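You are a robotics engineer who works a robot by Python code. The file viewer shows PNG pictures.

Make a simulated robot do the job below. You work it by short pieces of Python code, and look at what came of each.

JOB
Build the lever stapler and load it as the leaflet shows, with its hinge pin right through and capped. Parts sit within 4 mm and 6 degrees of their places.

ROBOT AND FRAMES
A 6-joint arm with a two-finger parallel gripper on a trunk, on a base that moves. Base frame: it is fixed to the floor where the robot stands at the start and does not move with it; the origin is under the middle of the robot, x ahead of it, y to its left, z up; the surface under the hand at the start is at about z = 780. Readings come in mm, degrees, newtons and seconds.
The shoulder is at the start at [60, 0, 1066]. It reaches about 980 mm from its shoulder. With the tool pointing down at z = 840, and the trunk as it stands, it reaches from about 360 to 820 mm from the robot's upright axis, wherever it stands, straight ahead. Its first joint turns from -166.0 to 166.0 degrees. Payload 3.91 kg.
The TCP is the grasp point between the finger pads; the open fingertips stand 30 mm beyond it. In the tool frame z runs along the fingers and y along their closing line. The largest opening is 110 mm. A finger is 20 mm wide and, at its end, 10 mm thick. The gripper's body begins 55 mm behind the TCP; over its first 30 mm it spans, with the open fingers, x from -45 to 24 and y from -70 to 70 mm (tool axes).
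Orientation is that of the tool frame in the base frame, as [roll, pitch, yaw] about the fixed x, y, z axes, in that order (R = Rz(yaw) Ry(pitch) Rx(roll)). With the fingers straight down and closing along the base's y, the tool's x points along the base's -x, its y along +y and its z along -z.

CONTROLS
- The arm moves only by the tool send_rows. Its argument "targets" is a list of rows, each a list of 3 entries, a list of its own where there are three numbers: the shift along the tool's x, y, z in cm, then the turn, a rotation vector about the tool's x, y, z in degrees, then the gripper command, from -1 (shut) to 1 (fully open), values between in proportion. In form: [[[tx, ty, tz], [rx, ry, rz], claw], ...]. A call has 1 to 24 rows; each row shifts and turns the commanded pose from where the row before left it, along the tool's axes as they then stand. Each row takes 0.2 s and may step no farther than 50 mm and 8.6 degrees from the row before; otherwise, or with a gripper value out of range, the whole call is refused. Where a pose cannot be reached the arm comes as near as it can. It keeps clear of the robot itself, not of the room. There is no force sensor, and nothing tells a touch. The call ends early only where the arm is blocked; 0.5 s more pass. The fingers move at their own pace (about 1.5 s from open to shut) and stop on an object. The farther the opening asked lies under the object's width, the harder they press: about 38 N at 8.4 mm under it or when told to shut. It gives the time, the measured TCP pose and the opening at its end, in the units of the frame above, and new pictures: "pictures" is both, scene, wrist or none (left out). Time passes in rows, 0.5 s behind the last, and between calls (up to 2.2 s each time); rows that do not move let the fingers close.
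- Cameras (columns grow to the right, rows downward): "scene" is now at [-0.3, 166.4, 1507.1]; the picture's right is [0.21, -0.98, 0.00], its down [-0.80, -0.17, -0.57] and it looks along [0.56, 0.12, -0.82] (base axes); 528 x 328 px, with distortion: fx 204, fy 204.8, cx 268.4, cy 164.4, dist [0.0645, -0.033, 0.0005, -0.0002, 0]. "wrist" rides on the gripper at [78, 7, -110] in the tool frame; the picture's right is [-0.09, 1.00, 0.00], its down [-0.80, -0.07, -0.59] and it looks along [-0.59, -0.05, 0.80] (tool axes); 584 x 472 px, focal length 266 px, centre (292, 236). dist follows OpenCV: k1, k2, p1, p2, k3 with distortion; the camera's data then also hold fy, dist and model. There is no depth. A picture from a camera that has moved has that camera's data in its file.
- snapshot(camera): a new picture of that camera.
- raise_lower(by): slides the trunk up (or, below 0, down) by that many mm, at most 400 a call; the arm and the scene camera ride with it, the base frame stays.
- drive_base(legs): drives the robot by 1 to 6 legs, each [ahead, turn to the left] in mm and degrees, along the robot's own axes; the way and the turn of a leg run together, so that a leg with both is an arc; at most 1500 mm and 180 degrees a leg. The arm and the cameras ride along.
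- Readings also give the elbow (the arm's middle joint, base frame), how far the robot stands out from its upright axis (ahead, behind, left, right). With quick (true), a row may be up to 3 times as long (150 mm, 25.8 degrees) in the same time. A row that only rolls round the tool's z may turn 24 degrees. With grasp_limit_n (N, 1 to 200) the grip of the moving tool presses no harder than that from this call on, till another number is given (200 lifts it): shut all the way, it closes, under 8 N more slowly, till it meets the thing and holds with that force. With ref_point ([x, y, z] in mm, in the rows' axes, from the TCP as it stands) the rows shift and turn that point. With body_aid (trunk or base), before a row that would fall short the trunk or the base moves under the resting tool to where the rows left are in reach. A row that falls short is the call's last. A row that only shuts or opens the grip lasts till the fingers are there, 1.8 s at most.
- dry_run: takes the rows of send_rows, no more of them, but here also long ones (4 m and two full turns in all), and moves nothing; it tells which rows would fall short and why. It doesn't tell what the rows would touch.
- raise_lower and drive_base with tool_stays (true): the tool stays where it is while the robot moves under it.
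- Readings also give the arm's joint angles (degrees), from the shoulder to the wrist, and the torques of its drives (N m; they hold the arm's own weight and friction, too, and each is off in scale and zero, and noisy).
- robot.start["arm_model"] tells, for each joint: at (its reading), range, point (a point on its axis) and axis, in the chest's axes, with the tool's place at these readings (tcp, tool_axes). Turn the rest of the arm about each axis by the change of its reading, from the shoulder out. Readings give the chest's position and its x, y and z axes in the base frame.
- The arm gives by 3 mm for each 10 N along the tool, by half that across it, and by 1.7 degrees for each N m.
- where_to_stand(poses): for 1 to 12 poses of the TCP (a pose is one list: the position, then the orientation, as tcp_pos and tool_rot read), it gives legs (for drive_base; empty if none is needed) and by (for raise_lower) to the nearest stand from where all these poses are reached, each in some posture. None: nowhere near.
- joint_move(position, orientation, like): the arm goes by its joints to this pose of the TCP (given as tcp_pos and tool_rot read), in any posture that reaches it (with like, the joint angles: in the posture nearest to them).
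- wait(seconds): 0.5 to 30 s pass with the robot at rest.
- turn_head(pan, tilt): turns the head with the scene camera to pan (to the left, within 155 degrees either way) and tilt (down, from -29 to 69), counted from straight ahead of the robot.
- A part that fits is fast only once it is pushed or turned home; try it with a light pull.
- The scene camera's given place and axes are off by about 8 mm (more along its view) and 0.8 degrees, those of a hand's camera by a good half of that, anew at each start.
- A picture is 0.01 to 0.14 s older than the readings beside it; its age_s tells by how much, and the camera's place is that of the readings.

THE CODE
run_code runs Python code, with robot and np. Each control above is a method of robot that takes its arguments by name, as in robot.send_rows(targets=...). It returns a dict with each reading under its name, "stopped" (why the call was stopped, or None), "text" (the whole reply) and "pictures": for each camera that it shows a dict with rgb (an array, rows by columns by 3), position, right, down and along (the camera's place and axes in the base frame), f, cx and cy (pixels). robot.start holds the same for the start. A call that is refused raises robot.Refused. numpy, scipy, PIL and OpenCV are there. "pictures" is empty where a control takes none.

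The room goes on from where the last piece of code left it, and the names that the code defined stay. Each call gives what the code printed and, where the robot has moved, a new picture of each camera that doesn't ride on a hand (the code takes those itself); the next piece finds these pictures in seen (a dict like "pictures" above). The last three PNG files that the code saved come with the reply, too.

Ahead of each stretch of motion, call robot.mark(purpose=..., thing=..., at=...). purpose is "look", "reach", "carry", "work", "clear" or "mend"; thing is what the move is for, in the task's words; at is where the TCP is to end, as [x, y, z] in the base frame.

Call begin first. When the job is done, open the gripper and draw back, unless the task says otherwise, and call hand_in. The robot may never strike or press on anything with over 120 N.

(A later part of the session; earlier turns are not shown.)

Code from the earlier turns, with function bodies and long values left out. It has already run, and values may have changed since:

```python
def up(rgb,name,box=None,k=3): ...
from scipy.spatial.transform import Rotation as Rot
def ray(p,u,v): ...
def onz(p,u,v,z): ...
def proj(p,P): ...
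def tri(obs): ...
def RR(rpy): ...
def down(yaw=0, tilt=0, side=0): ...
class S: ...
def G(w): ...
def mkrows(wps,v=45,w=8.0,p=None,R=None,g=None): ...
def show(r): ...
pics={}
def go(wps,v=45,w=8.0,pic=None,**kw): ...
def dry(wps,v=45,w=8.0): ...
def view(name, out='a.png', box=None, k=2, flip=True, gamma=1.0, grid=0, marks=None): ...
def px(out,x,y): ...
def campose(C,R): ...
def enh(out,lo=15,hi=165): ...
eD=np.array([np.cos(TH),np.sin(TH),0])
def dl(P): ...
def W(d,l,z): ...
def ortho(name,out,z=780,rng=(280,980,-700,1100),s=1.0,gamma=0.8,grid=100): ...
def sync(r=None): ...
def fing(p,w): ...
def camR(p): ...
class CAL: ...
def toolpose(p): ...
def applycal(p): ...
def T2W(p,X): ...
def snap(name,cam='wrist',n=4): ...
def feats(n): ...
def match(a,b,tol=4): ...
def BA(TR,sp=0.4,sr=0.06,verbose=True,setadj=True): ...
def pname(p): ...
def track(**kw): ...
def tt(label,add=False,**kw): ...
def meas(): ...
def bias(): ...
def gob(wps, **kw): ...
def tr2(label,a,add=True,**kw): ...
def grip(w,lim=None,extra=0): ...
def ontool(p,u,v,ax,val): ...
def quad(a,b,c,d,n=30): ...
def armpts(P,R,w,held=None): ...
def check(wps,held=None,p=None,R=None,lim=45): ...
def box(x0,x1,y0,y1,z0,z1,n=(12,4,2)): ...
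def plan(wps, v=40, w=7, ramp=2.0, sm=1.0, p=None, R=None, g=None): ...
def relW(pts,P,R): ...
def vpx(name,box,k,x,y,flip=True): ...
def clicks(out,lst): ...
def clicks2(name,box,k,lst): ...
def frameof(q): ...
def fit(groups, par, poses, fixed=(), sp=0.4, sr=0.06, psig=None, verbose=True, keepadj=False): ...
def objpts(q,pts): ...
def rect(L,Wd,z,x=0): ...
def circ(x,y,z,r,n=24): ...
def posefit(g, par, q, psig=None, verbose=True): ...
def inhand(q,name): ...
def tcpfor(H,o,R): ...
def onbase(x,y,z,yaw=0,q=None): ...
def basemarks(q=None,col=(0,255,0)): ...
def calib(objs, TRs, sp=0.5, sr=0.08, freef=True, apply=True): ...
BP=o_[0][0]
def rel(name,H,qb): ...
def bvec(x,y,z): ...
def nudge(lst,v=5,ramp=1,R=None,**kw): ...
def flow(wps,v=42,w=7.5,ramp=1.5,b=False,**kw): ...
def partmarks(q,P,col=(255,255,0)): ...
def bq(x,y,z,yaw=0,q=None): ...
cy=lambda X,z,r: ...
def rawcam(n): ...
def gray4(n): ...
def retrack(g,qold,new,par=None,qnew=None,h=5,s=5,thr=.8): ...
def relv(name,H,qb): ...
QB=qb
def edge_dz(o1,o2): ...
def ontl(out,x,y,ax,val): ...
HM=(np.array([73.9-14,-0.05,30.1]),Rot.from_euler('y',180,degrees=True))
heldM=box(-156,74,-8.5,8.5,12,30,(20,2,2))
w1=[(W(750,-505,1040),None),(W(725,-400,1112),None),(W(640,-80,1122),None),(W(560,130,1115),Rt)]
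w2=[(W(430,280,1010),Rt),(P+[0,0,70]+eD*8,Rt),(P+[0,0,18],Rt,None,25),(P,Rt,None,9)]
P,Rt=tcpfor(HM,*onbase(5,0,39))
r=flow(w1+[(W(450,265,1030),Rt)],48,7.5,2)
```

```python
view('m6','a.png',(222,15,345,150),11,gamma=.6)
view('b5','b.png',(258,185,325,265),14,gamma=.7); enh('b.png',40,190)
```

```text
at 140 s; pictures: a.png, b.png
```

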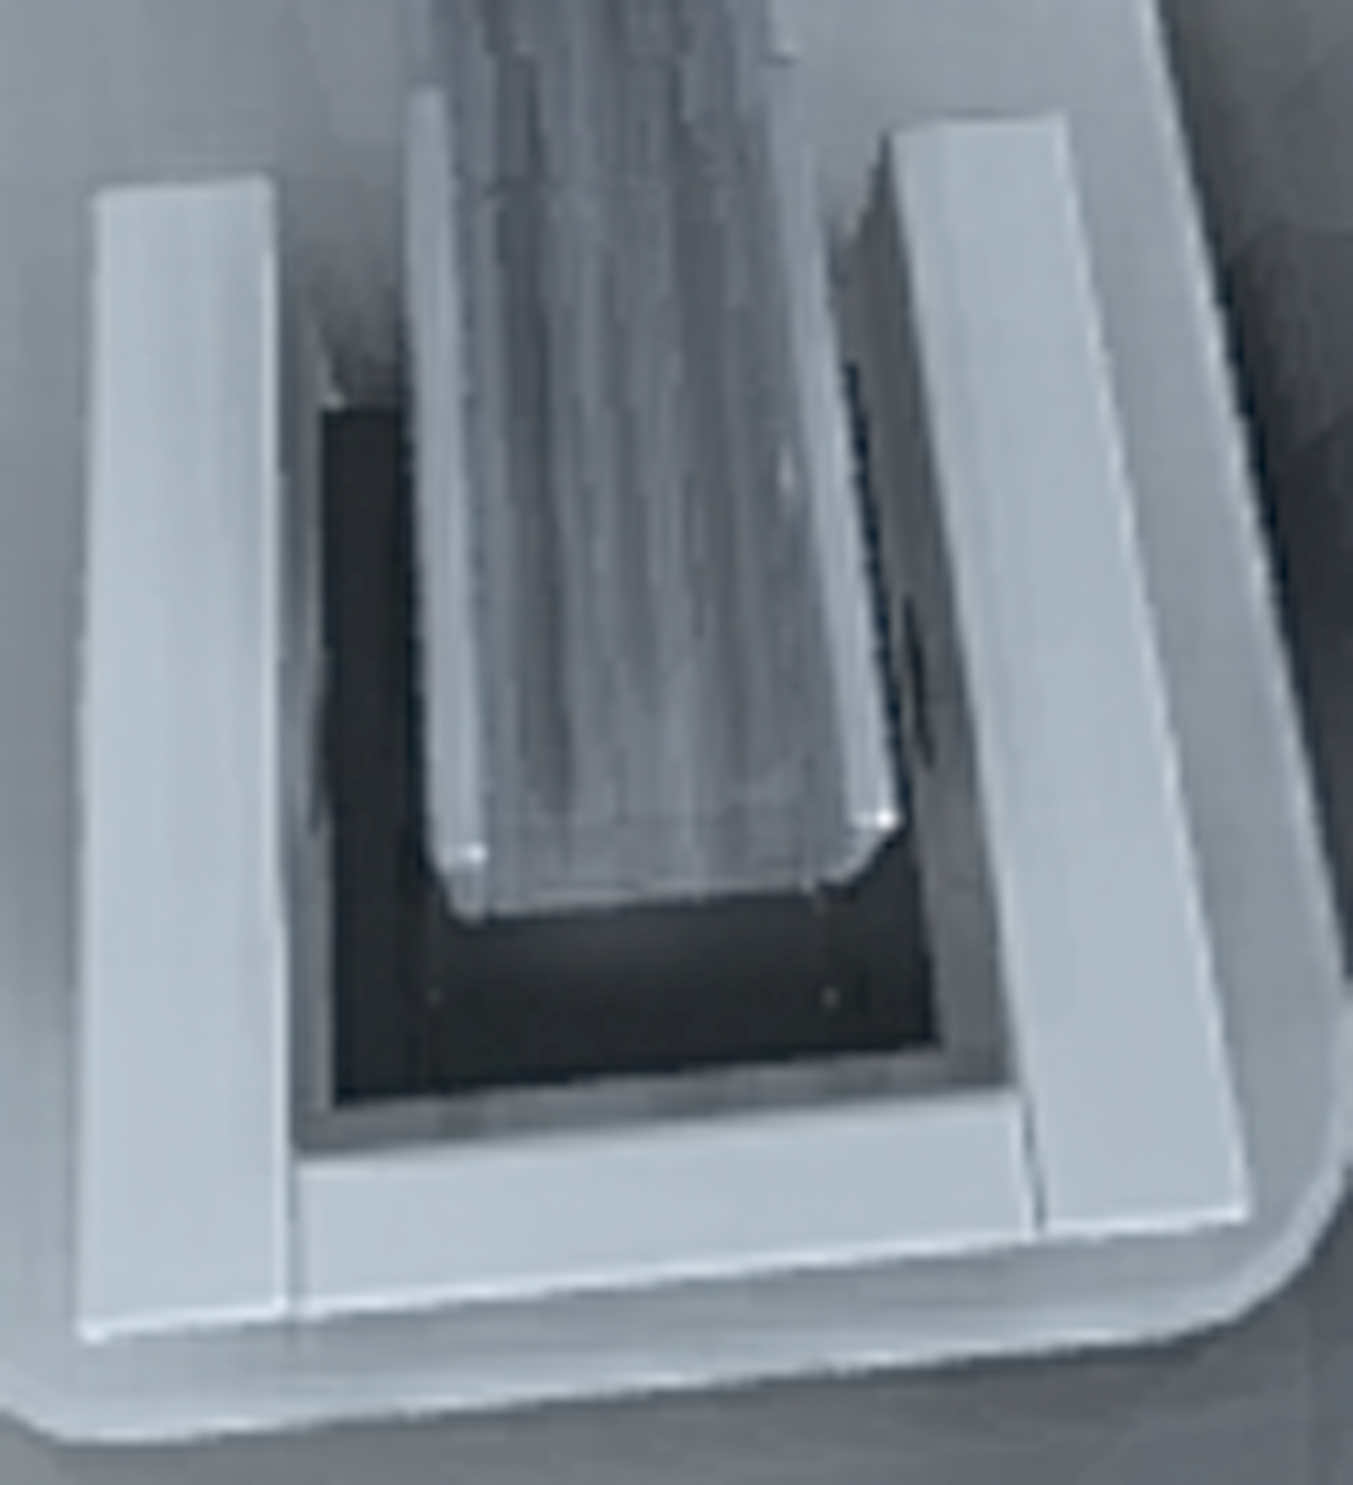

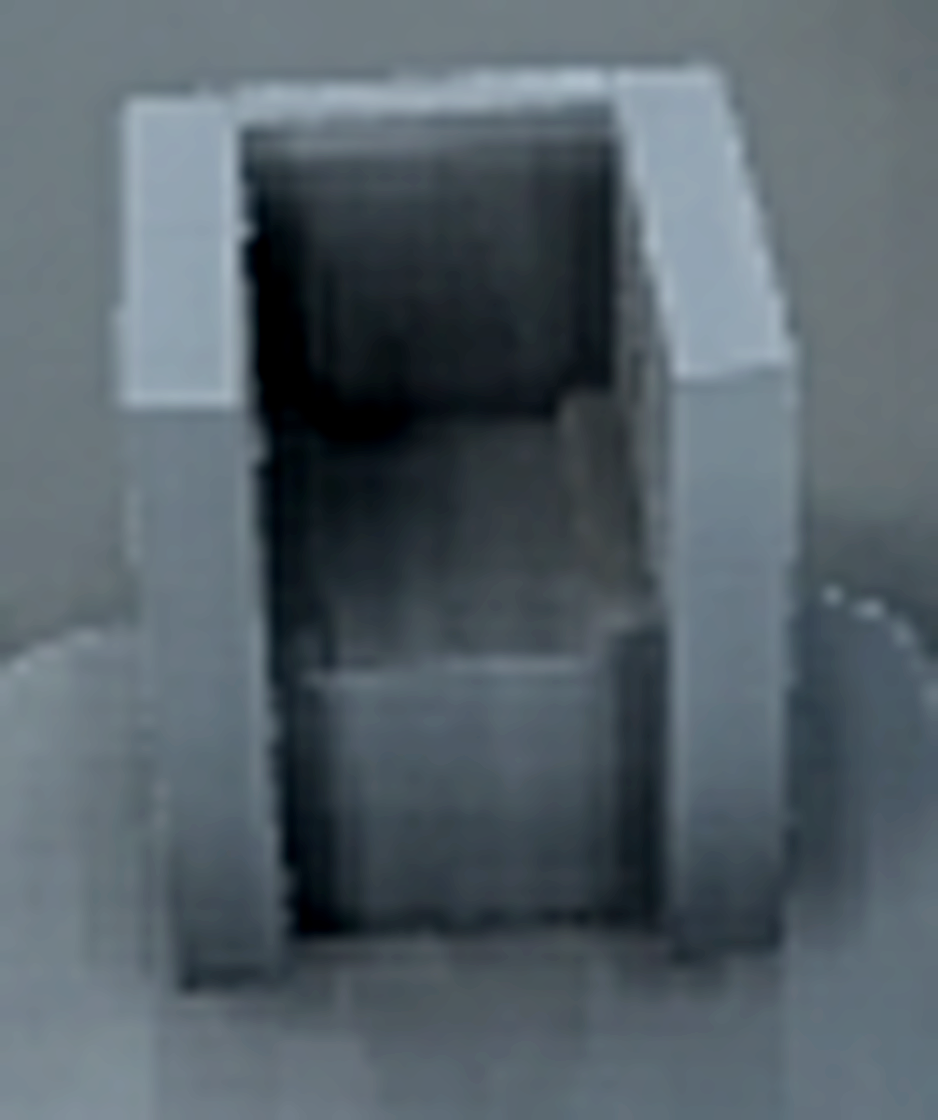

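```python
gm6=clicks('a.png',[('xf,to,th',94,190),('xf,ti,th',273,174),('xf,-ti,th',889,130),('xf,-to,th',1064,113),('xb,to,th',77,1343),('xb,-to,th',1252,1218)])
qm=posefit(gm6,BP,QB,[50,50,1.0,1]); cur,ang=relv('m6',HM,qm)
def onb(out,x,y,q,ax,val):
    pp,u,v=px(out,x,y); o,d=ray(rawcam(pname(pp)),u,v); ob,Rb_=frameof(q); o=Rb_.inv().apply(o-ob); d=Rb_.inv().apply(d); return np.round(o+d*(val-o[ax])/d[ax],2).tolist()
print('wall top inner',onb('a.png',650,1126,qm,2,48.8),'chamfer foot',onb('a.png',640,1077,qm,2,46),onb('a.png',640,1077,qm,2,44))
print('hole',onb('a.png',918,680,qm,1,-13.3),'ledge edges',onb('a.png',435,995,qm,2,25),onb('a.png',830,997,qm,2,25),'seat front',onb('a.png',360,408,qm,2,25))
print('ear hole?',ontl('a.png',790,478,1,-6.6),ontl('a.png',792,410,1,-6.6),ontl('a.png',795,530,1,-6.6))
qb5=posefit(clicks('b.png',[('xf,-to,th',122,409),('xf,-ti,th',241,405),('xf,ti,th',678,379),('xf,to,th',795,362),('xb,-to,th',124,101),('xb,to,th',719,68),('xf,-to,0',179,992),('xf,to,0',782,950)]),BP,[824,628,798,-90.8],[50,50,1,1])
print('seat foot',onb('b.png',470,930,qb5,2,0)); xs_=onb('b.png',470,930,qb5,2,0)[0]
print('seat top',onb('b.png',470,663,qb5,0,xs_),'ledge',onb('b.png',606,657,qb5,0,xs_),onb('b.png',640,628,qb5,0,xs_),onb('b.png',610,630,qb5,0,xs_))
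```

```text
pose [358.44, 302.39, 798.94, 88.53] rms 0.23 []
part in base frame [6.87, -0.86, 37.51] [0.14, -0.16, 0.03]
wall top inner [-15.1, 0.32, 48.8] chamfer foot [-13.53, 0.49, 46.0] [-13.48, 0.45, 44.0]
hole [0.18, -13.3, 33.13] ledge edges [-9.26, 8.82, 25.0] [-10.74, -8.52, 25.0] seat front [14.96, 11.27, 25.0]
ear hole? [60.7 -6.6 19.2] [59.1 -6.6 14.5] [62.6 -6.6 19.6]
pose [825.01, 625.93, 799.09, -90.69] rms 0.22 []
seat foot [15.29, -0.43, 0.0]
seat top [15.29, 0.22, 23.83] ledge [15.29, 9.39, 23.58] [15.29, 11.69, 25.84] [15.29, 9.67, 25.84]
at 140 s; pictures: none, as the robot has not moved
```

```python
def look(name,H,g,q,sig=(50,50,1,1),n=5):
    snap(name,n=n); g_=retrack(g,q,name); q_=posefit(g_,BP,q,list(sig)); cur,ang=relv(name,H,q_); return cur,ang,q_,g_
nudge([(-3,.7,-3),(-3.6,.7,-8.5)],3.5)
cur,ang,q_,g_=look('m7',HM,gm6,qm)
view('m7','a.png',(215,0,375,285),5,gamma=.7,marks=basemarks(q_))
```

```text
rows 4 t 141.0 at [361.8 366.4 860.6] miss [2.3 1.6 1.7] None lag [2.3 1.6 1.7] w 16.1 
   q [14.9, 46.1, 0.0, 106.4, 0.3, 27.5, -19.2] tq [2.26, -22.14, 0.54, -6.05, -0.3, -0.23, 0.0]
tracked 6 of 6
pose [359.83, 302.68, 799.65, 88.66] rms 0.23 []
part in base frame [3.9, -0.4, 30.69] [0.22, -0.17, 0.02]
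at 141 s; pictures: scene, a.png
```

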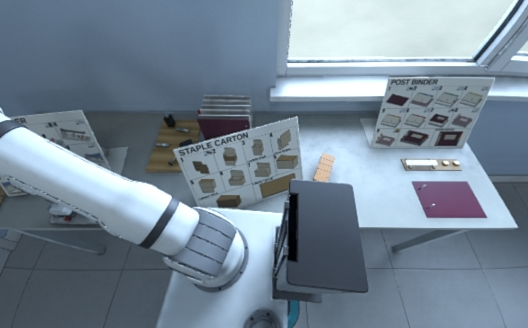

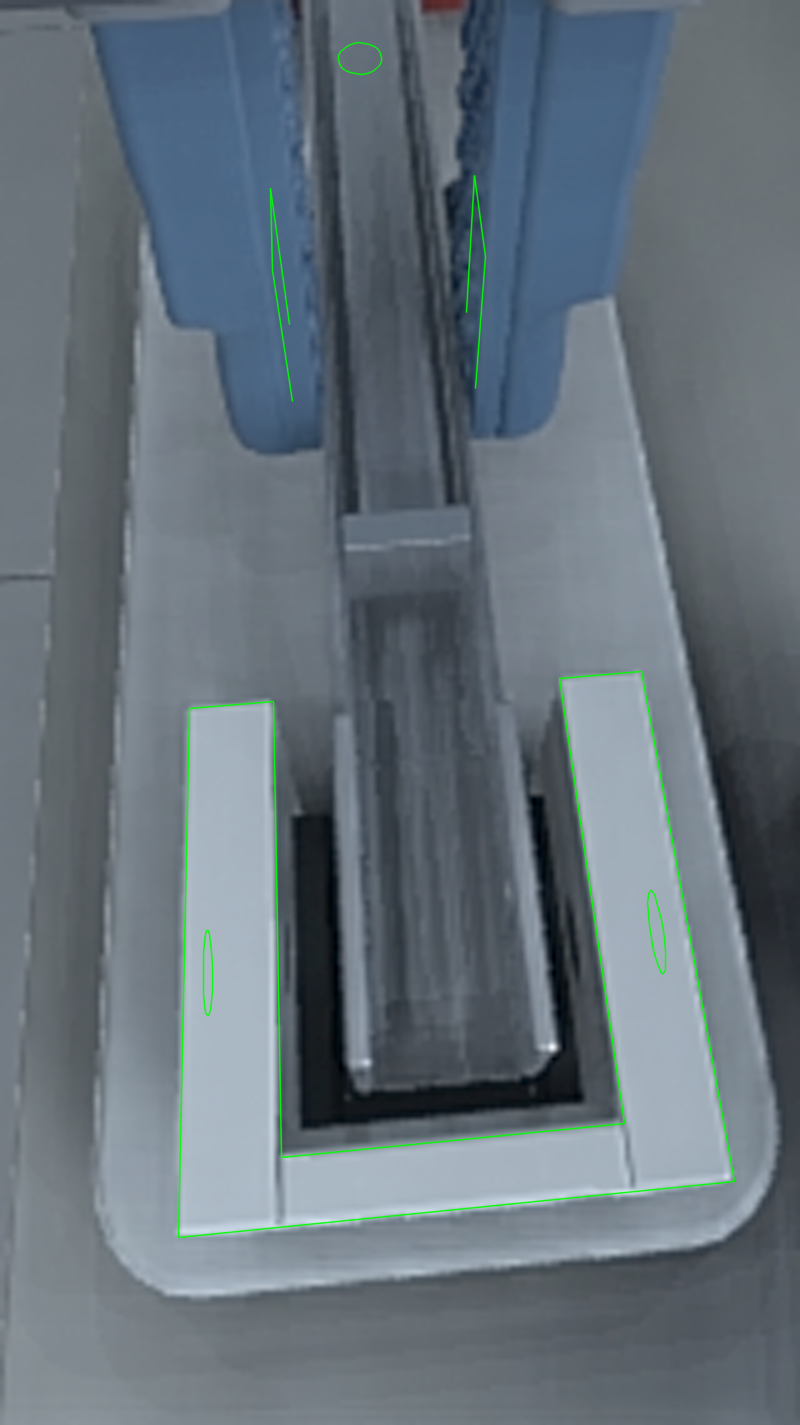

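```python
nudge([(-1.8,0,-3),(-2.3,0,-7.2)],2.5)
cur,ang,q_,g_=look('m8',HM,gm6,qm)
view('m8','a.png',(215,20,355,170),9,gamma=.6,marks=basemarks(q_))
```

```text
rows 5 t 142.4 at [359.7 366.  854.2] miss [0.4 3.5 2.6] None lag [0.4 3.5 2.6] w 16.1 
   q [14.8, 46.7, 0.0, 106.7, 0.0, 26.5, -18.8] tq [-0.39, -21.73, 0.3, -5.23, -0.12, -0.12, -0.02]
tracked 4 of 6
pose [358.43, 304.01, 799.57, 88.25] rms 0.28 []
part in base frame [2.15, 0.3, 24.39] [0.02, -0.16, 0.25]
at 142 s; pictures: scene, a.png
```

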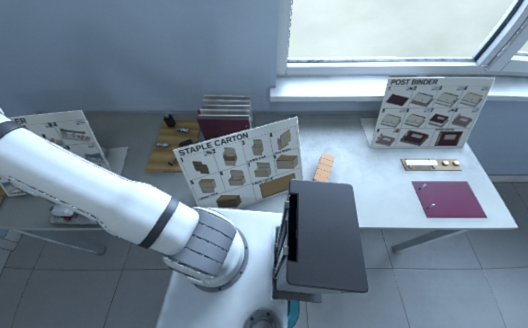

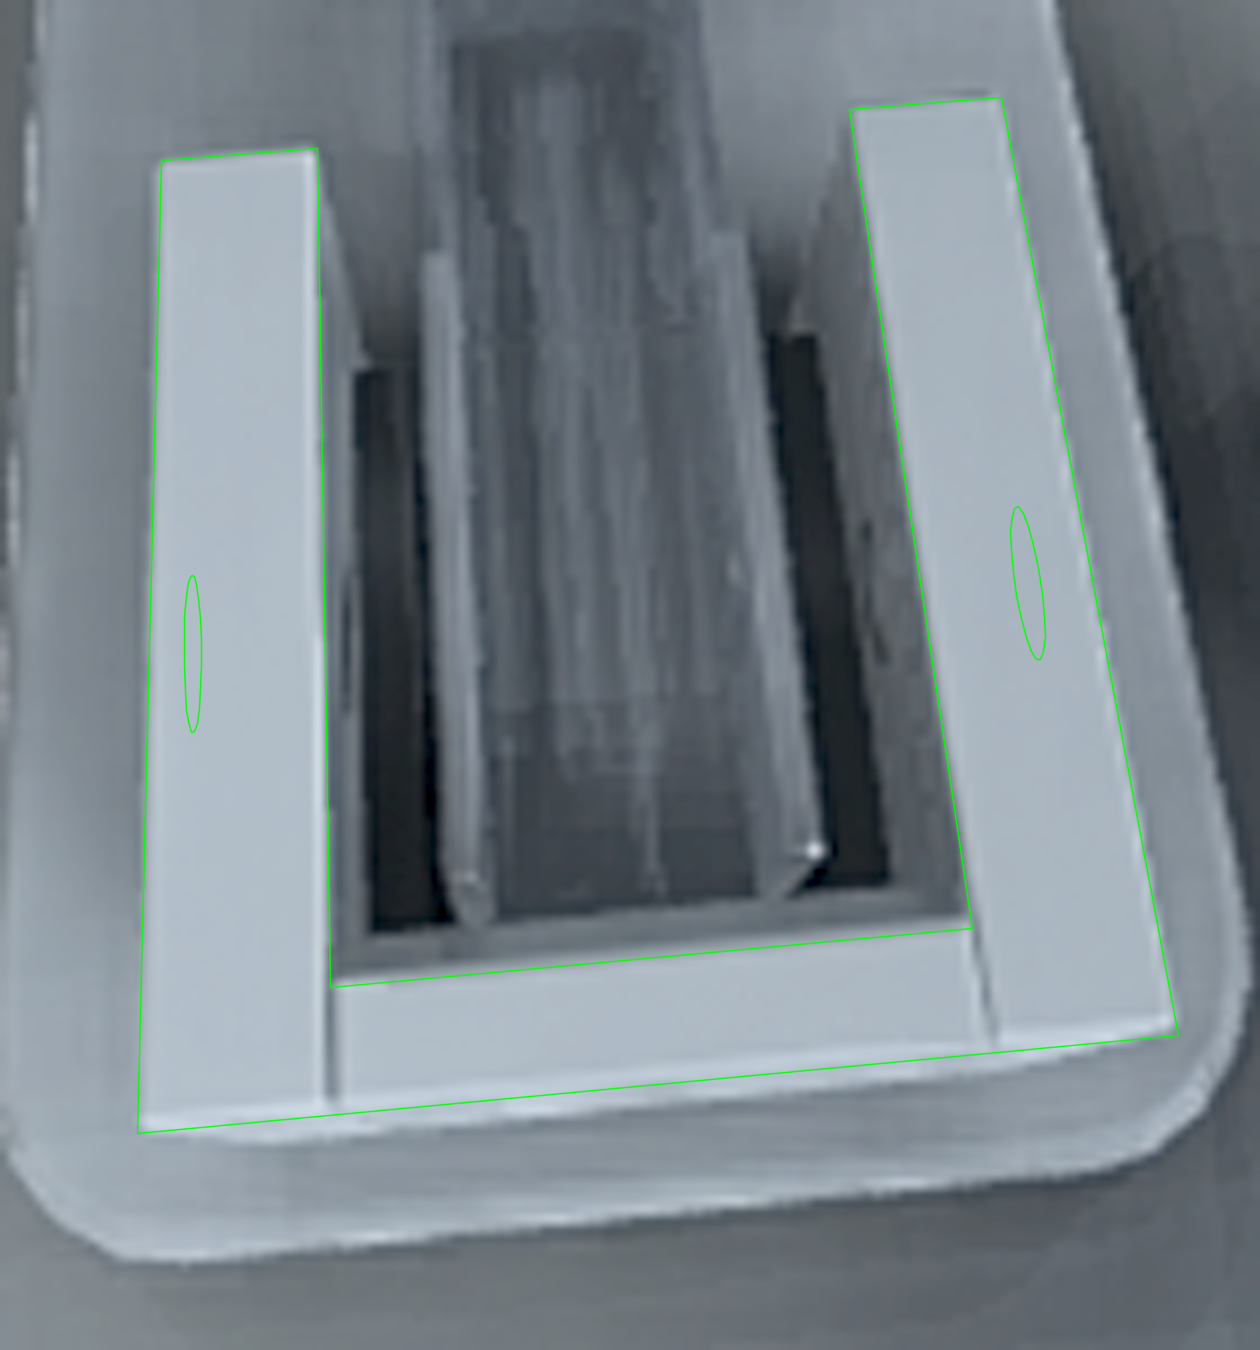

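```python
nudge([(-2.0,0,-.3),(-2.2,0,-1.8)],2)
snap('m9',n=5); g9=retrack(g_+[o for o in gm6 if 0],q_,'m9',thr=.7); q9=posefit(g9,BP,q_,[50,50,1,1]); relv('m9',HM,q9)
view('m9','a.png',(215,20,355,170),9,gamma=.6,marks=basemarks(q9))
```

```text
rows 3 t 143.2 at [359.8 362.4 854.9] miss [0.4 2.1 5. ] None lag [0.4 2.1 5. ] w 16.1 
   q [14.9, 46.6, 0.0, 106.9, 0.1, 26.4, -19.0] tq [1.35, -19.07, 0.48, -3.28, -0.25, 0.21, -0.01]
tracked 4 of 4
pose [358.59, 301.78, 800.07, 88.3] rms 0.23 []
part in base frame [0.76, 0.24, 24.57] [0.12, -0.12, 0.37]
at 143 s; pictures: scene, a.png
```

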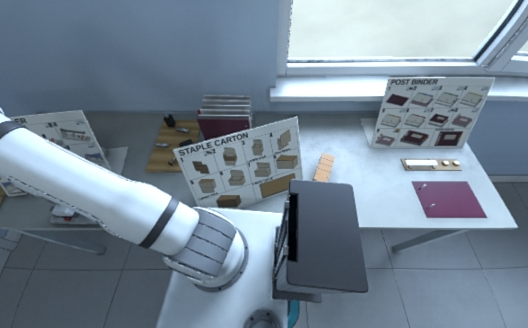

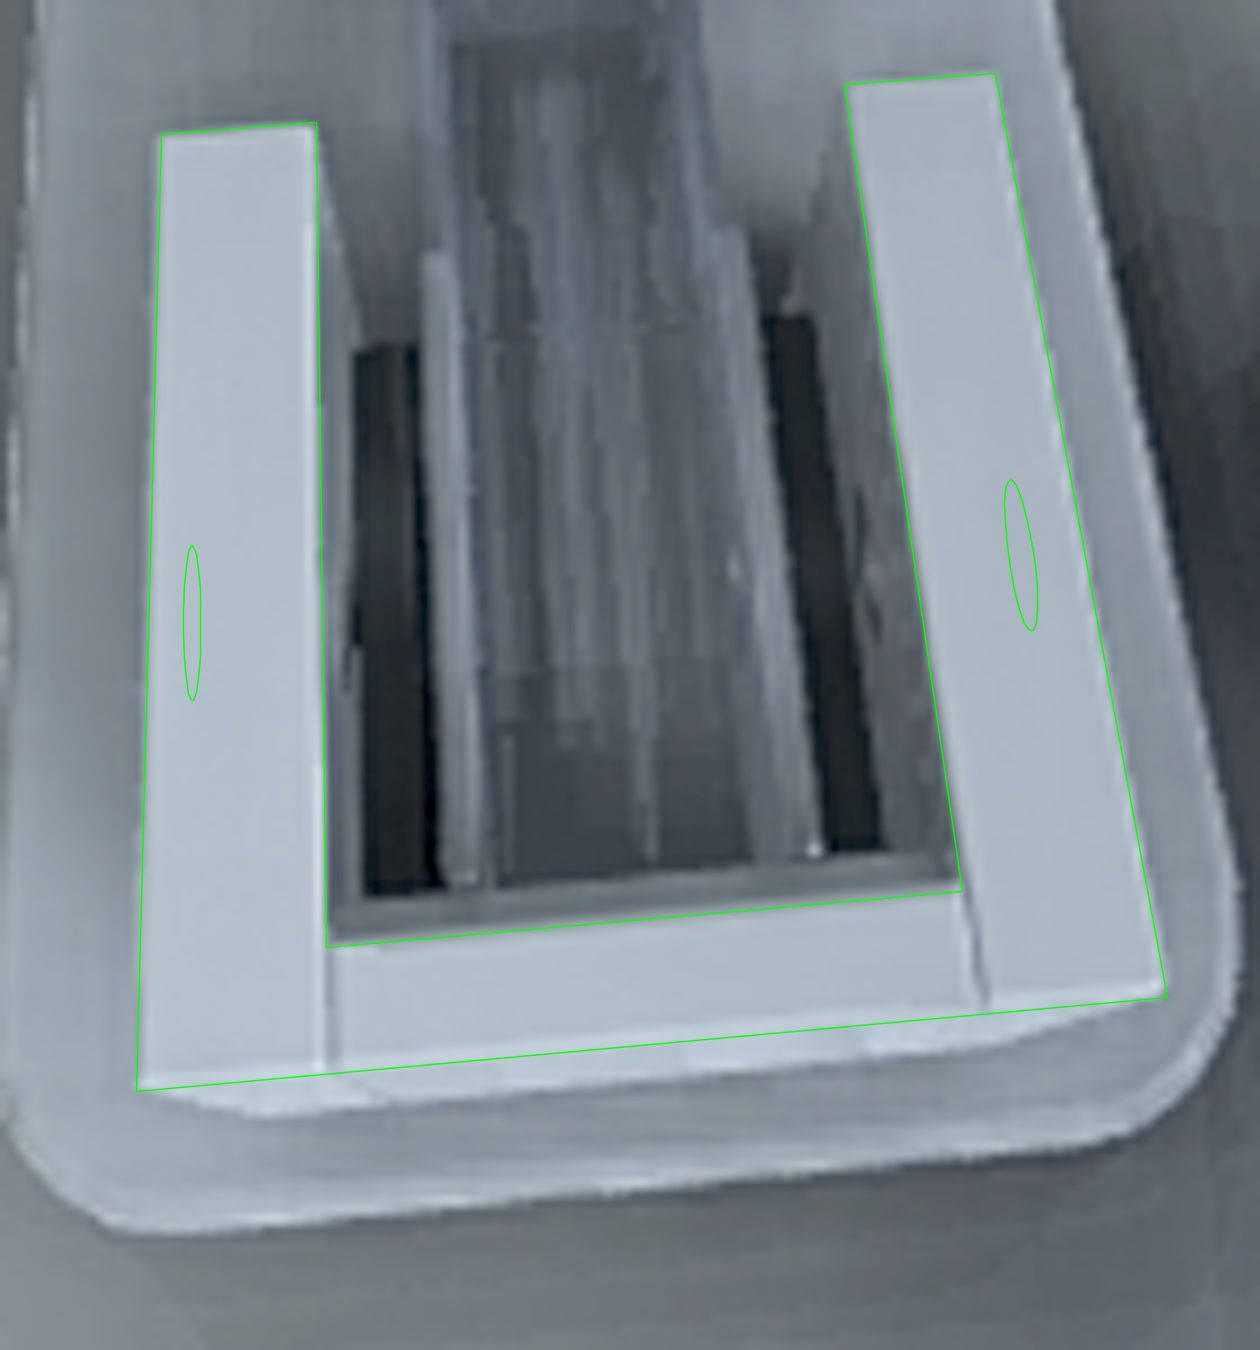

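```python
robot.mark(purpose='clear',thing='magazine',at=[float(x) for x in S.p+[0,0,60]])
flow([(S.p+[0,0,3]+bvec(.8,0,0),None,26)],5,7,0.5,quiet=True)
flow([(S.p+[0,0,25],None,28),(S.p+bvec(95,-12,62),None,40)],35,7,1.5)
snap('m10',n=6)
view('m10','a.png',(230,0,380,285),5,gamma=.7,marks=basemarks())
```

```text
rows 6 t 146.7 at [377.3 456.4 914. ] miss [ 3.9  0.6 -0.8] None lag [ 3.9  0.6 -0.8] w 39.9 
   q [13.3, 48.8, 0.0, 87.4, 0.1, 43.6, -17.3] tq [1.02, -23.88, 0.31, -7.31, -0.27, -0.01, 0.03]
at 147 s; pictures: scene, a.png
```

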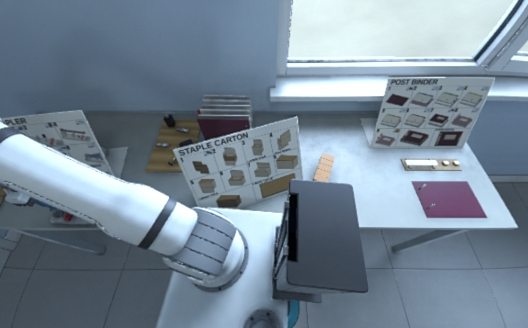

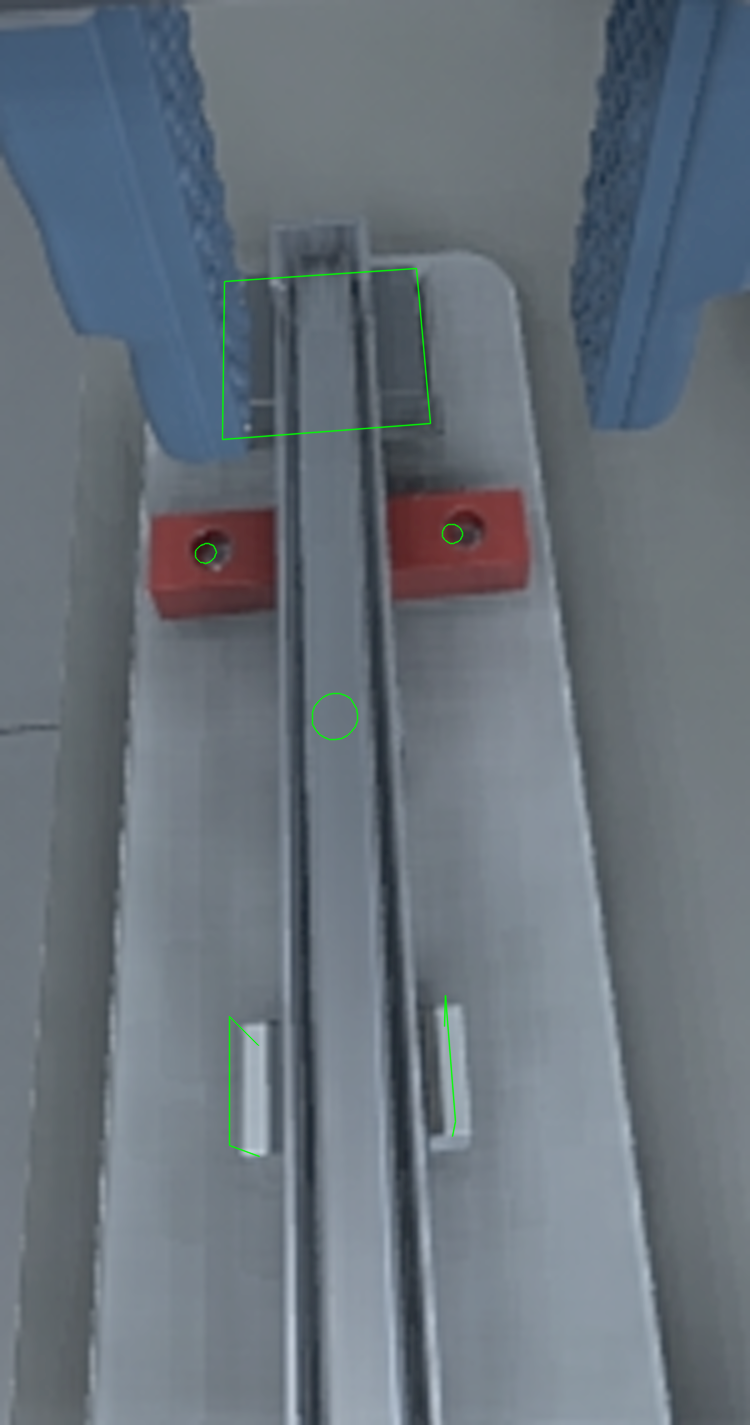

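```python
snap('m11',n=8); print(dl(pics['m11']['t']),dl(pics['m10']['t']))
view('m11','a.png',(270,155,360,250),14,gamma=.7); enh('a.png',50,200)
view('m11','b.png',(270,0,350,110),13,gamma=.7); enh('b.png',50,220)
```

```text
[377.3 456.4 914. ] [377.3 456.4 914. ]
at 147 s; pictures: a.png, b.png
```

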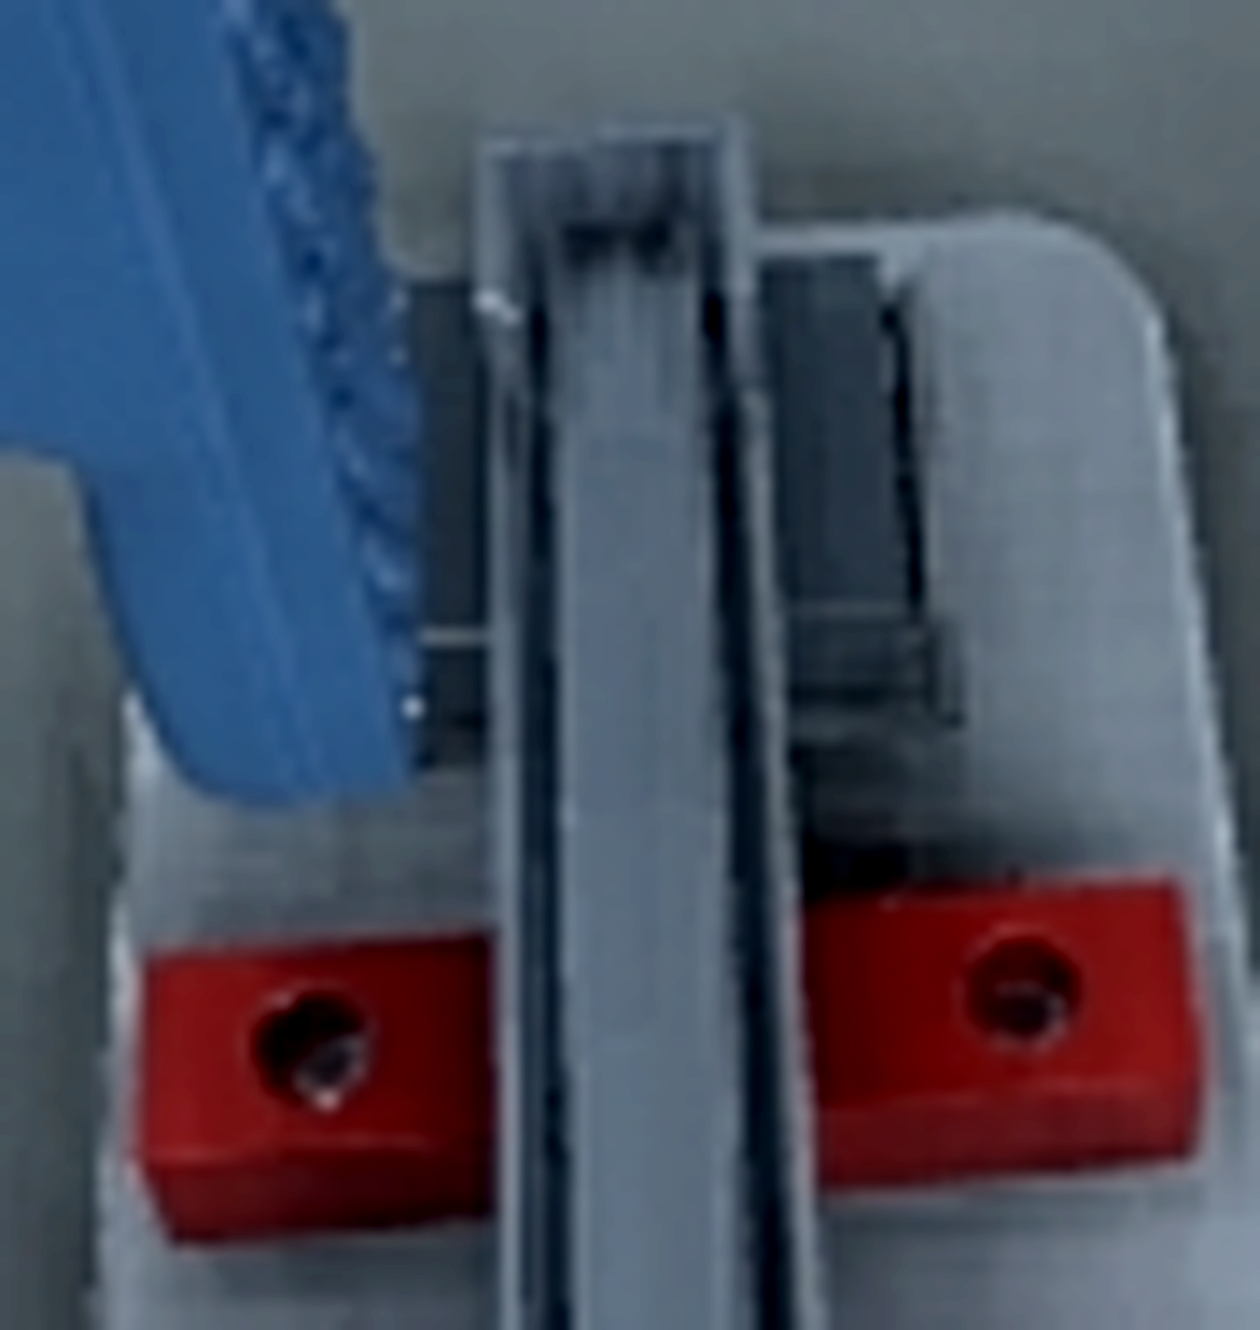

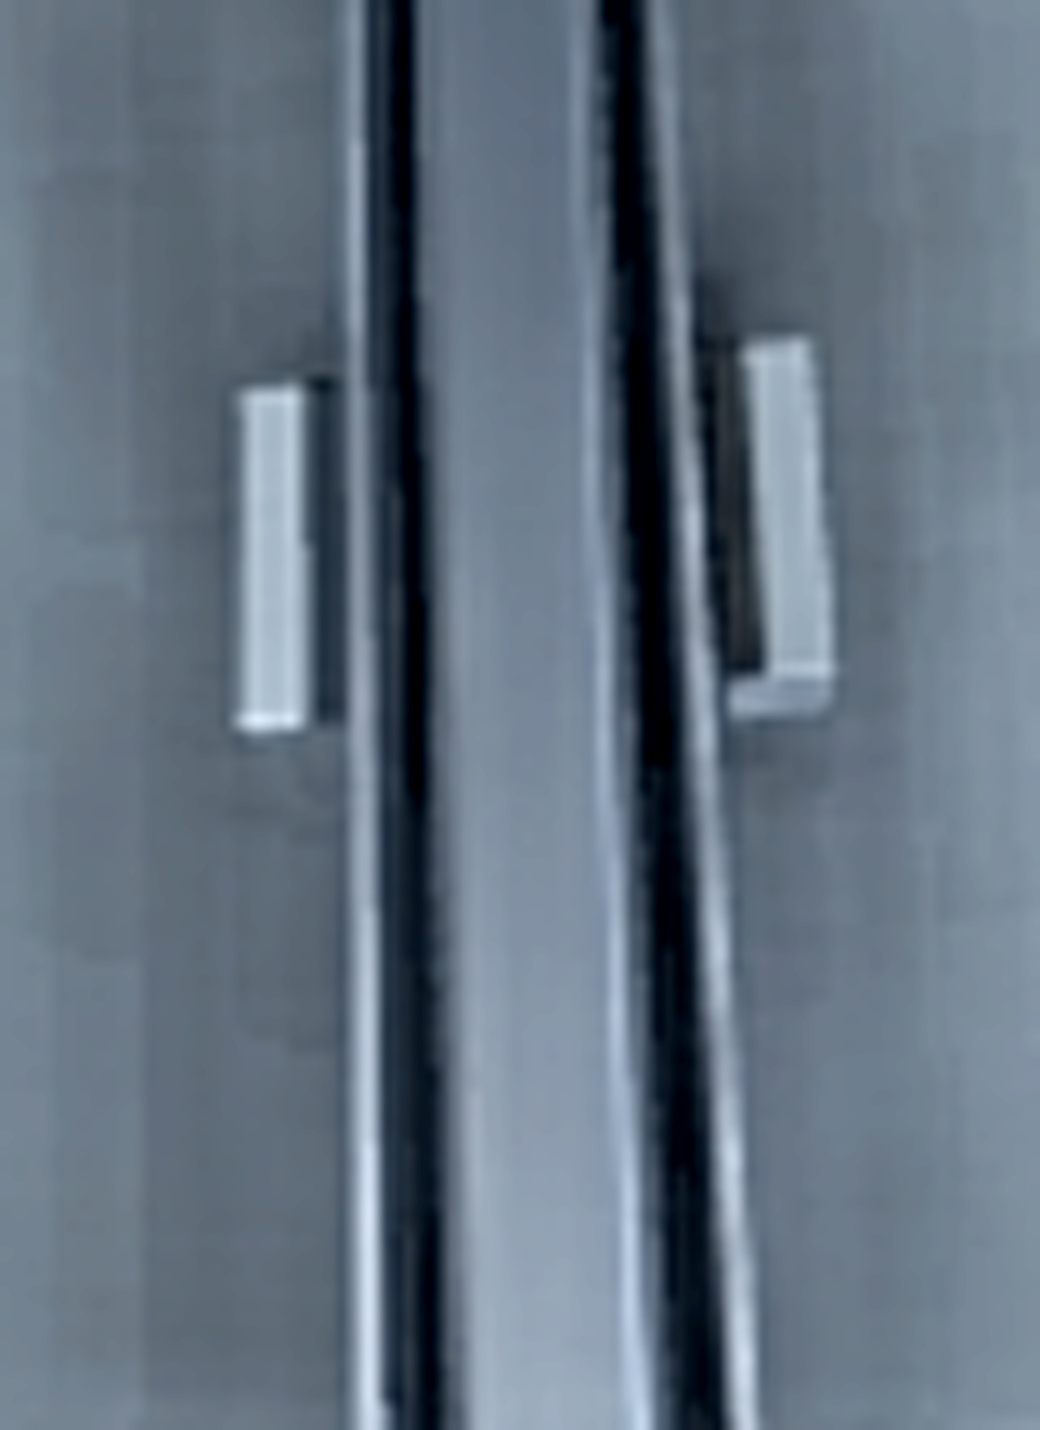

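```python
g11=clicks('b.png',[('px1,po,ph',240,387),('px0,po,ph',236,733),('px1,-po,ph',808,335),('px0,-po,ph',836,674)])+clicks('a.png',[('gx,21.95,13.4',310,1045),('gx,-21.95,13.4',1022,992),('gx-6.8,32.6,0',170,1248),('gx-6.8,-32.6,0',1196,1160),('gx+6.8,-32.6,13.4',1182,876),('gx+6.8,32.6,13.4',142,957),('fx0,-fy,0',962,728)])
q11=posefit(g11,BP,QB,[50,50,1,1])
for z in (33,35,37,39):
    print(z,'row200',[onb('b.png',x,200,q11,2,z)[1] for x in (345,367,418,600,655,677)],'row1300',[onb('b.png',x,1300,q11,2,z)[1] for x in (356,384,440,468,625,650,725,752)],'nose',[onb('a.png',x,700,q11,2,z)[1] for x in (494,520,556,725,760,785)])
for z in (40,42.5,45): print(z,'nose top outer',onb('a.png',478,135,q11,2,z),onb('a.png',745,118,q11,2,z),'inner',onb('a.png',610,145,q11,2,z),'cheek rear',onb('a.png',490,302,q11,2,z))
for z in (36,38,40): print(z,'rail end',onb('a.png',612,262,q11,2,z))
view('p1','a.png',(315,85,370,195),12,gamma=.8); view('p1','b.png',(435,168,495,255),14,gamma=.8); view('a1','c.png',(140,80,390,245),7,gamma=.8)
```

```text
pose [360.36, 302.12, 798.47, 88.64] rms 0.24 []
33 row200 [8.72, 7.62, 5.07, -4.03, -6.77, -7.87] row1300 [8.79, 7.59, 5.2, 4.0, -2.71, -3.78, -6.99, -8.14] nose [8.75, 7.22, 5.11, -4.82, -6.88, -8.35]
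35 row200 [8.53, 7.45, 4.92, -4.08, -6.8, -7.89] row1300 [8.6, 7.42, 5.05, 3.86, -2.78, -3.83, -7.01, -8.15] nose [8.57, 7.06, 4.96, -4.86, -6.9, -8.36]
37 row200 [8.35, 7.27, 4.78, -4.13, -6.82, -7.9] row1300 [8.42, 7.25, 4.9, 3.73, -2.84, -3.89, -7.03, -8.16] nose [8.39, 6.89, 4.82, -4.91, -6.92, -8.36]
39 row200 [8.17, 7.1, 4.63, -4.18, -6.84, -7.91] row1300 [8.24, 7.08, 4.76, 3.6, -2.91, -3.94, -7.05, -8.17] nose [8.2, 6.72, 4.67, -4.95, -6.94, -8.37]
40 nose top outer [215.52, 8.72, 40.0] [215.5, -8.2, 40.0] inner [214.04, 0.41, 40.0] cheek rear [202.55, 8.08, 40.0]
42.5 nose top outer [213.58, 8.48, 42.5] [213.56, -8.21, 42.5] inner [212.12, 0.29, 42.5] cheek rear [200.79, 7.85, 42.5]
45 nose top outer [211.64, 8.24, 45.0] [211.62, -8.22, 45.0] inner [210.21, 0.16, 45.0] cheek rear [199.02, 7.62, 45.0]
36 rail end [207.82, 0.75, 36.0]
38 rail end [206.39, 0.65, 38.0]
40 rail end [204.95, 0.55, 40.0]
at 147 s; pictures: a.png, b.png, c.png
```

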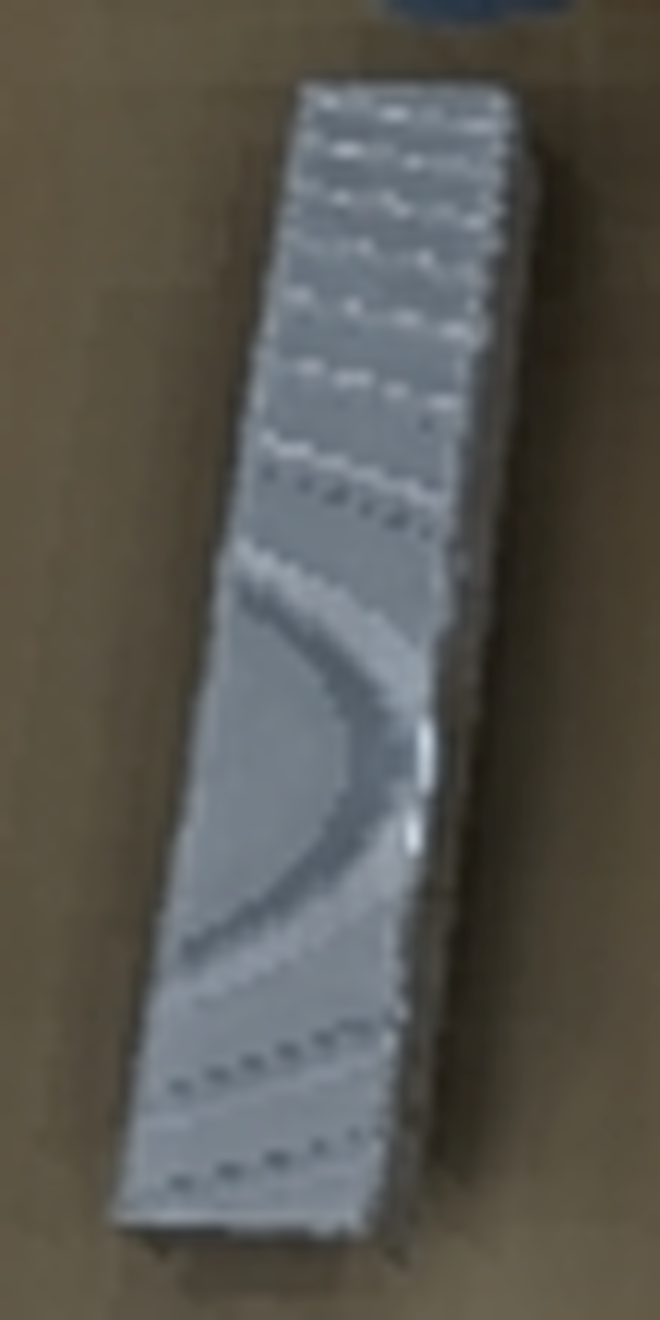

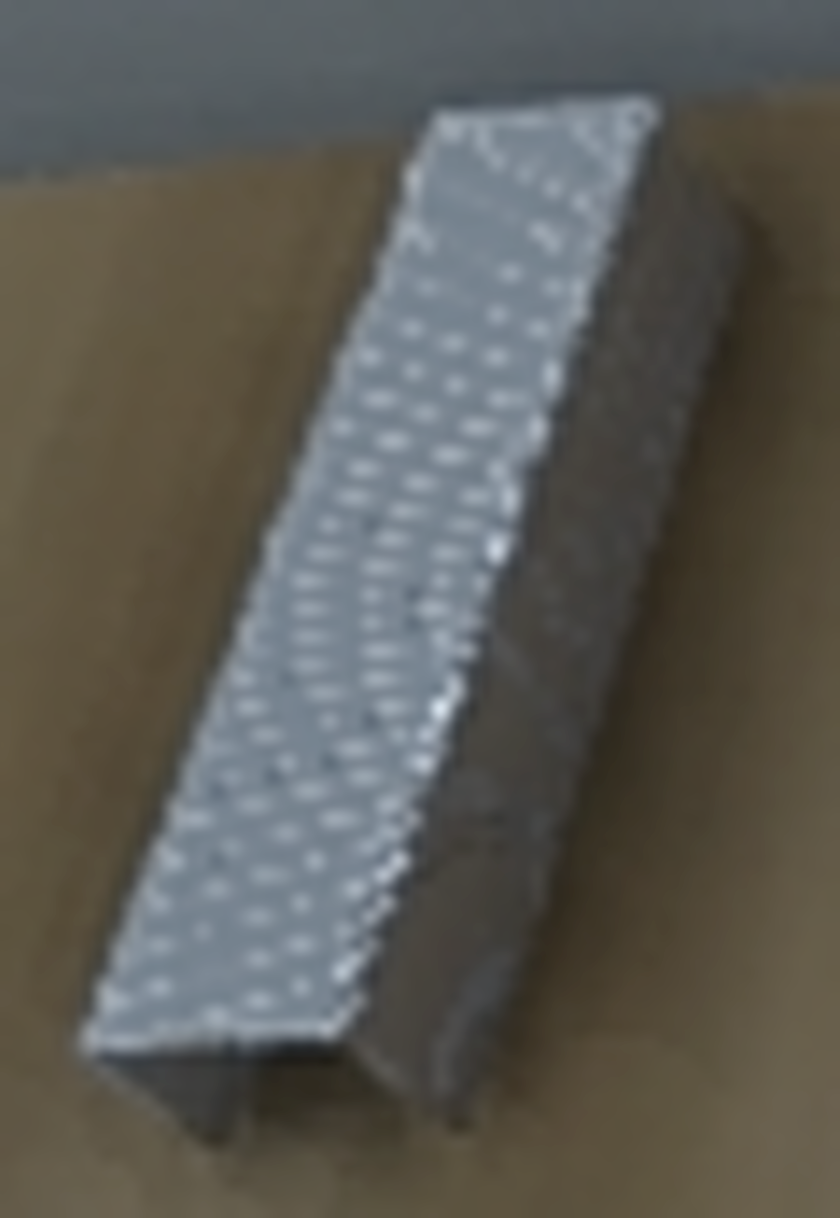

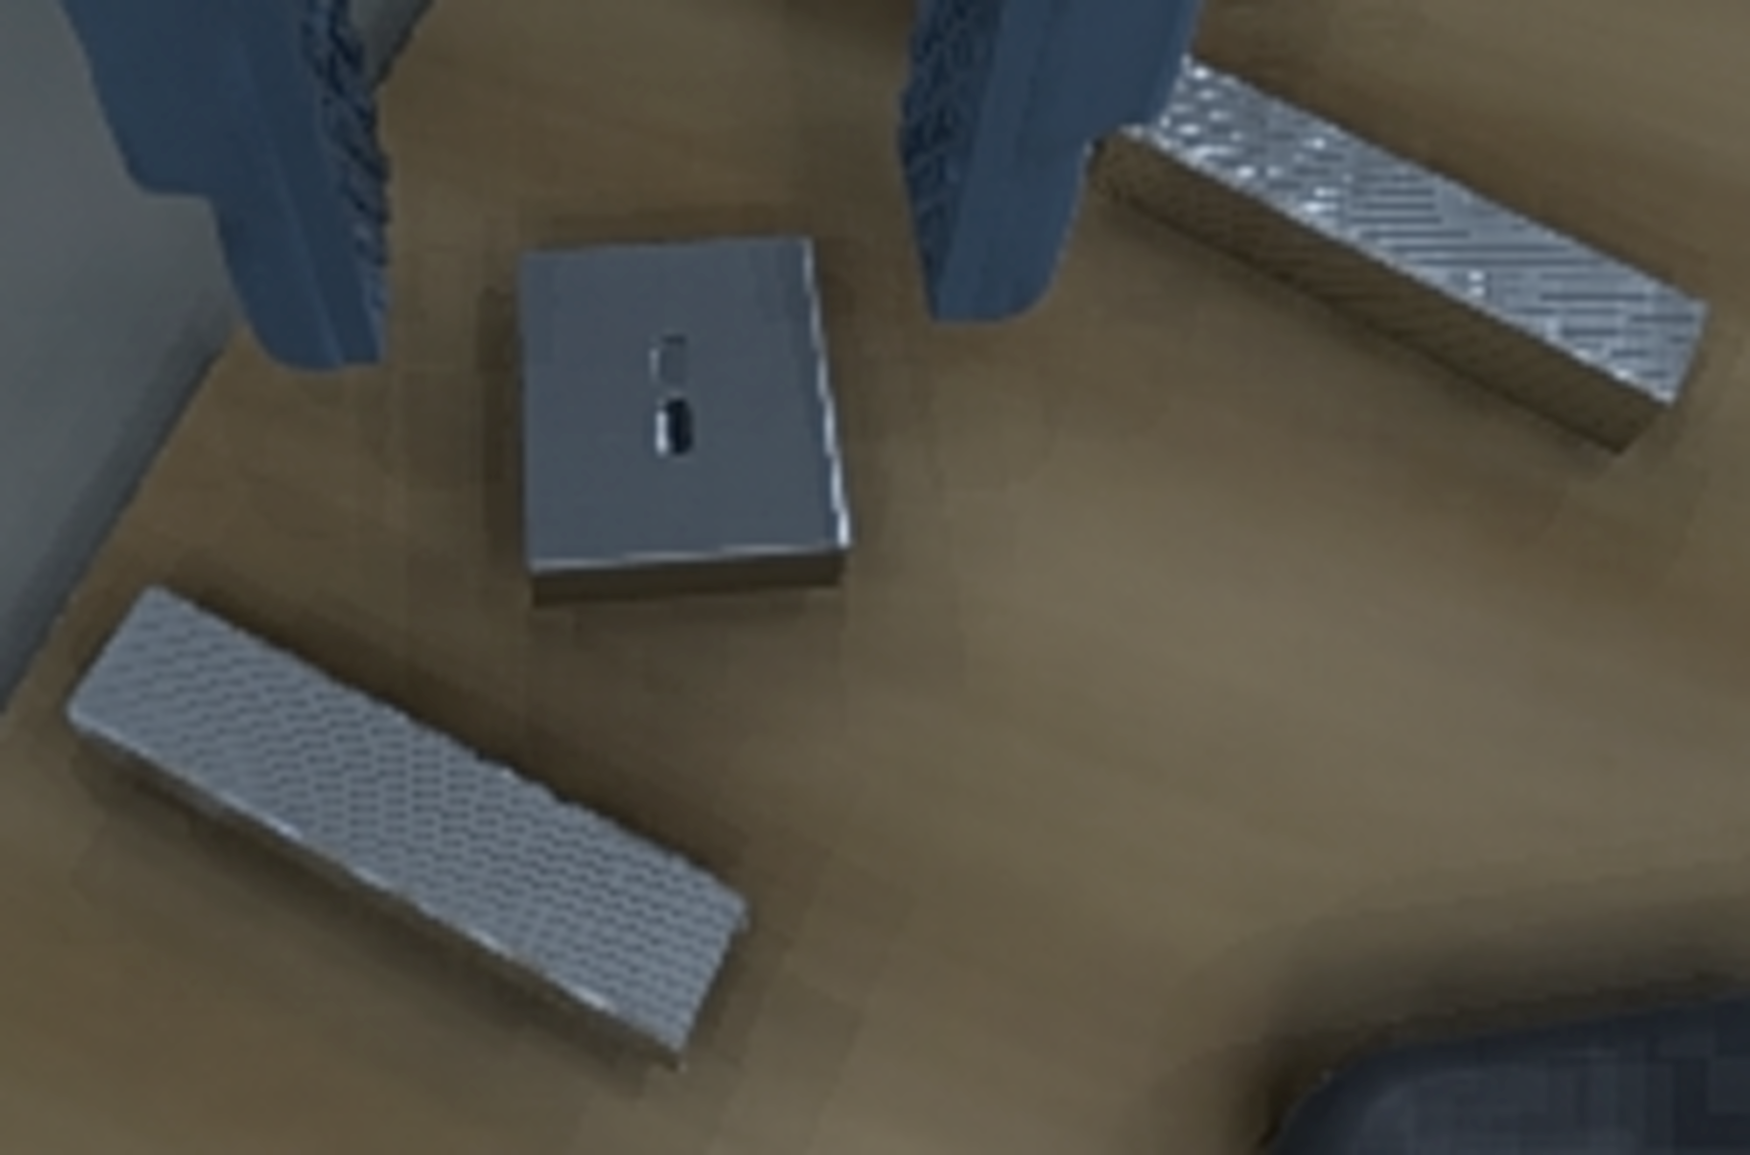

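```python
gS2=clicks('a.png',[('L,Wd,H',302,83),('L,-Wd,H',513,86),('-L,Wd,H',110,1226),('-L,-Wd,H',368,1236),('-L,Wd,0',160,1258),('-L,-Wd,0',405,1262)])+clicks('c.png',[('L,-Wd,H',1186,55),('-L,-Wd,H',1708,305),('-L,Wd,H',1672,406),('-L,Wd,0',1622,455)])
gS1=clicks('b.png',[('L,Wd,H',437,108),('L,-Wd,H',660,96),('-L,Wd,H',80,1052),('-L,-Wd,H',345,1040),('-L,Wd,0',212,1148),('-L,-Wd,0',462,1133),('L,-Wd,0',748,228)])+clicks('c.png',[('L,-Wd,H',152,583),('L,Wd,H',65,714),('-L,-Wd,H',749,906),('-L,Wd,H',682,1053)])
SP,Q=fit({'S1':gS1,'S2':gS2},dict(L=30,Wd=6.5,H=13),{'S1':[678,227,787.5,85],'S2':[768,152,787.5,82]},sp=.8); QS1,QS2=Q['S1'],Q['S2']
```

```text
{'L': 30.14, 'Wd': 6.35, 'H': 11.93}
S1 [677.79, 227.35, 786.51, 84.8]
S2 [768.54, 156.22, 786.75, 78.08]
   a1 [0.09, 0.15, 0.02] [-0.0, 0.0, -0.02]
   p1 [-0.09, -0.15, -0.02] [-0.01, -0.0, 0.02]
rms 0.68 big [('a1', 'L,-Wd,H', [3.8, 1.2])]
at 147 s; pictures: none, as the robot has not moved
```

```python
gS2=[o for o in gS2 if not(o[0]=='a1' and o[3]=='L,-Wd,H')]
SP,Q=fit({'S1':gS1,'S2':gS2},dict(L=30,Wd=6.5,H=13),{'S1':QS1,'S2':QS2},sp=.8); QS1,QS2=Q['S1'],Q['S2']
view('r1','a.png',(130,95,220,215),11,gamma=.7)
view('c2','b.png',(172,130,212,198),18,gamma=.7)
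view('o3','c.png',(68,112,102,162),24,gamma=.7)
```

```text
{'L': 30.2, 'Wd': 6.35, 'H': 11.87}
S1 [677.79, 227.38, 786.51, 84.81]
S2 [768.54, 156.3, 786.71, 78.15]
   a1 [0.08, 0.13, 0.01] [0.0, 0.01, -0.03]
   p1 [-0.08, -0.13, -0.01] [-0.01, -0.01, 0.03]
rms 0.28 big []
at 147 s; pictures: a.png, b.png, c.png
```

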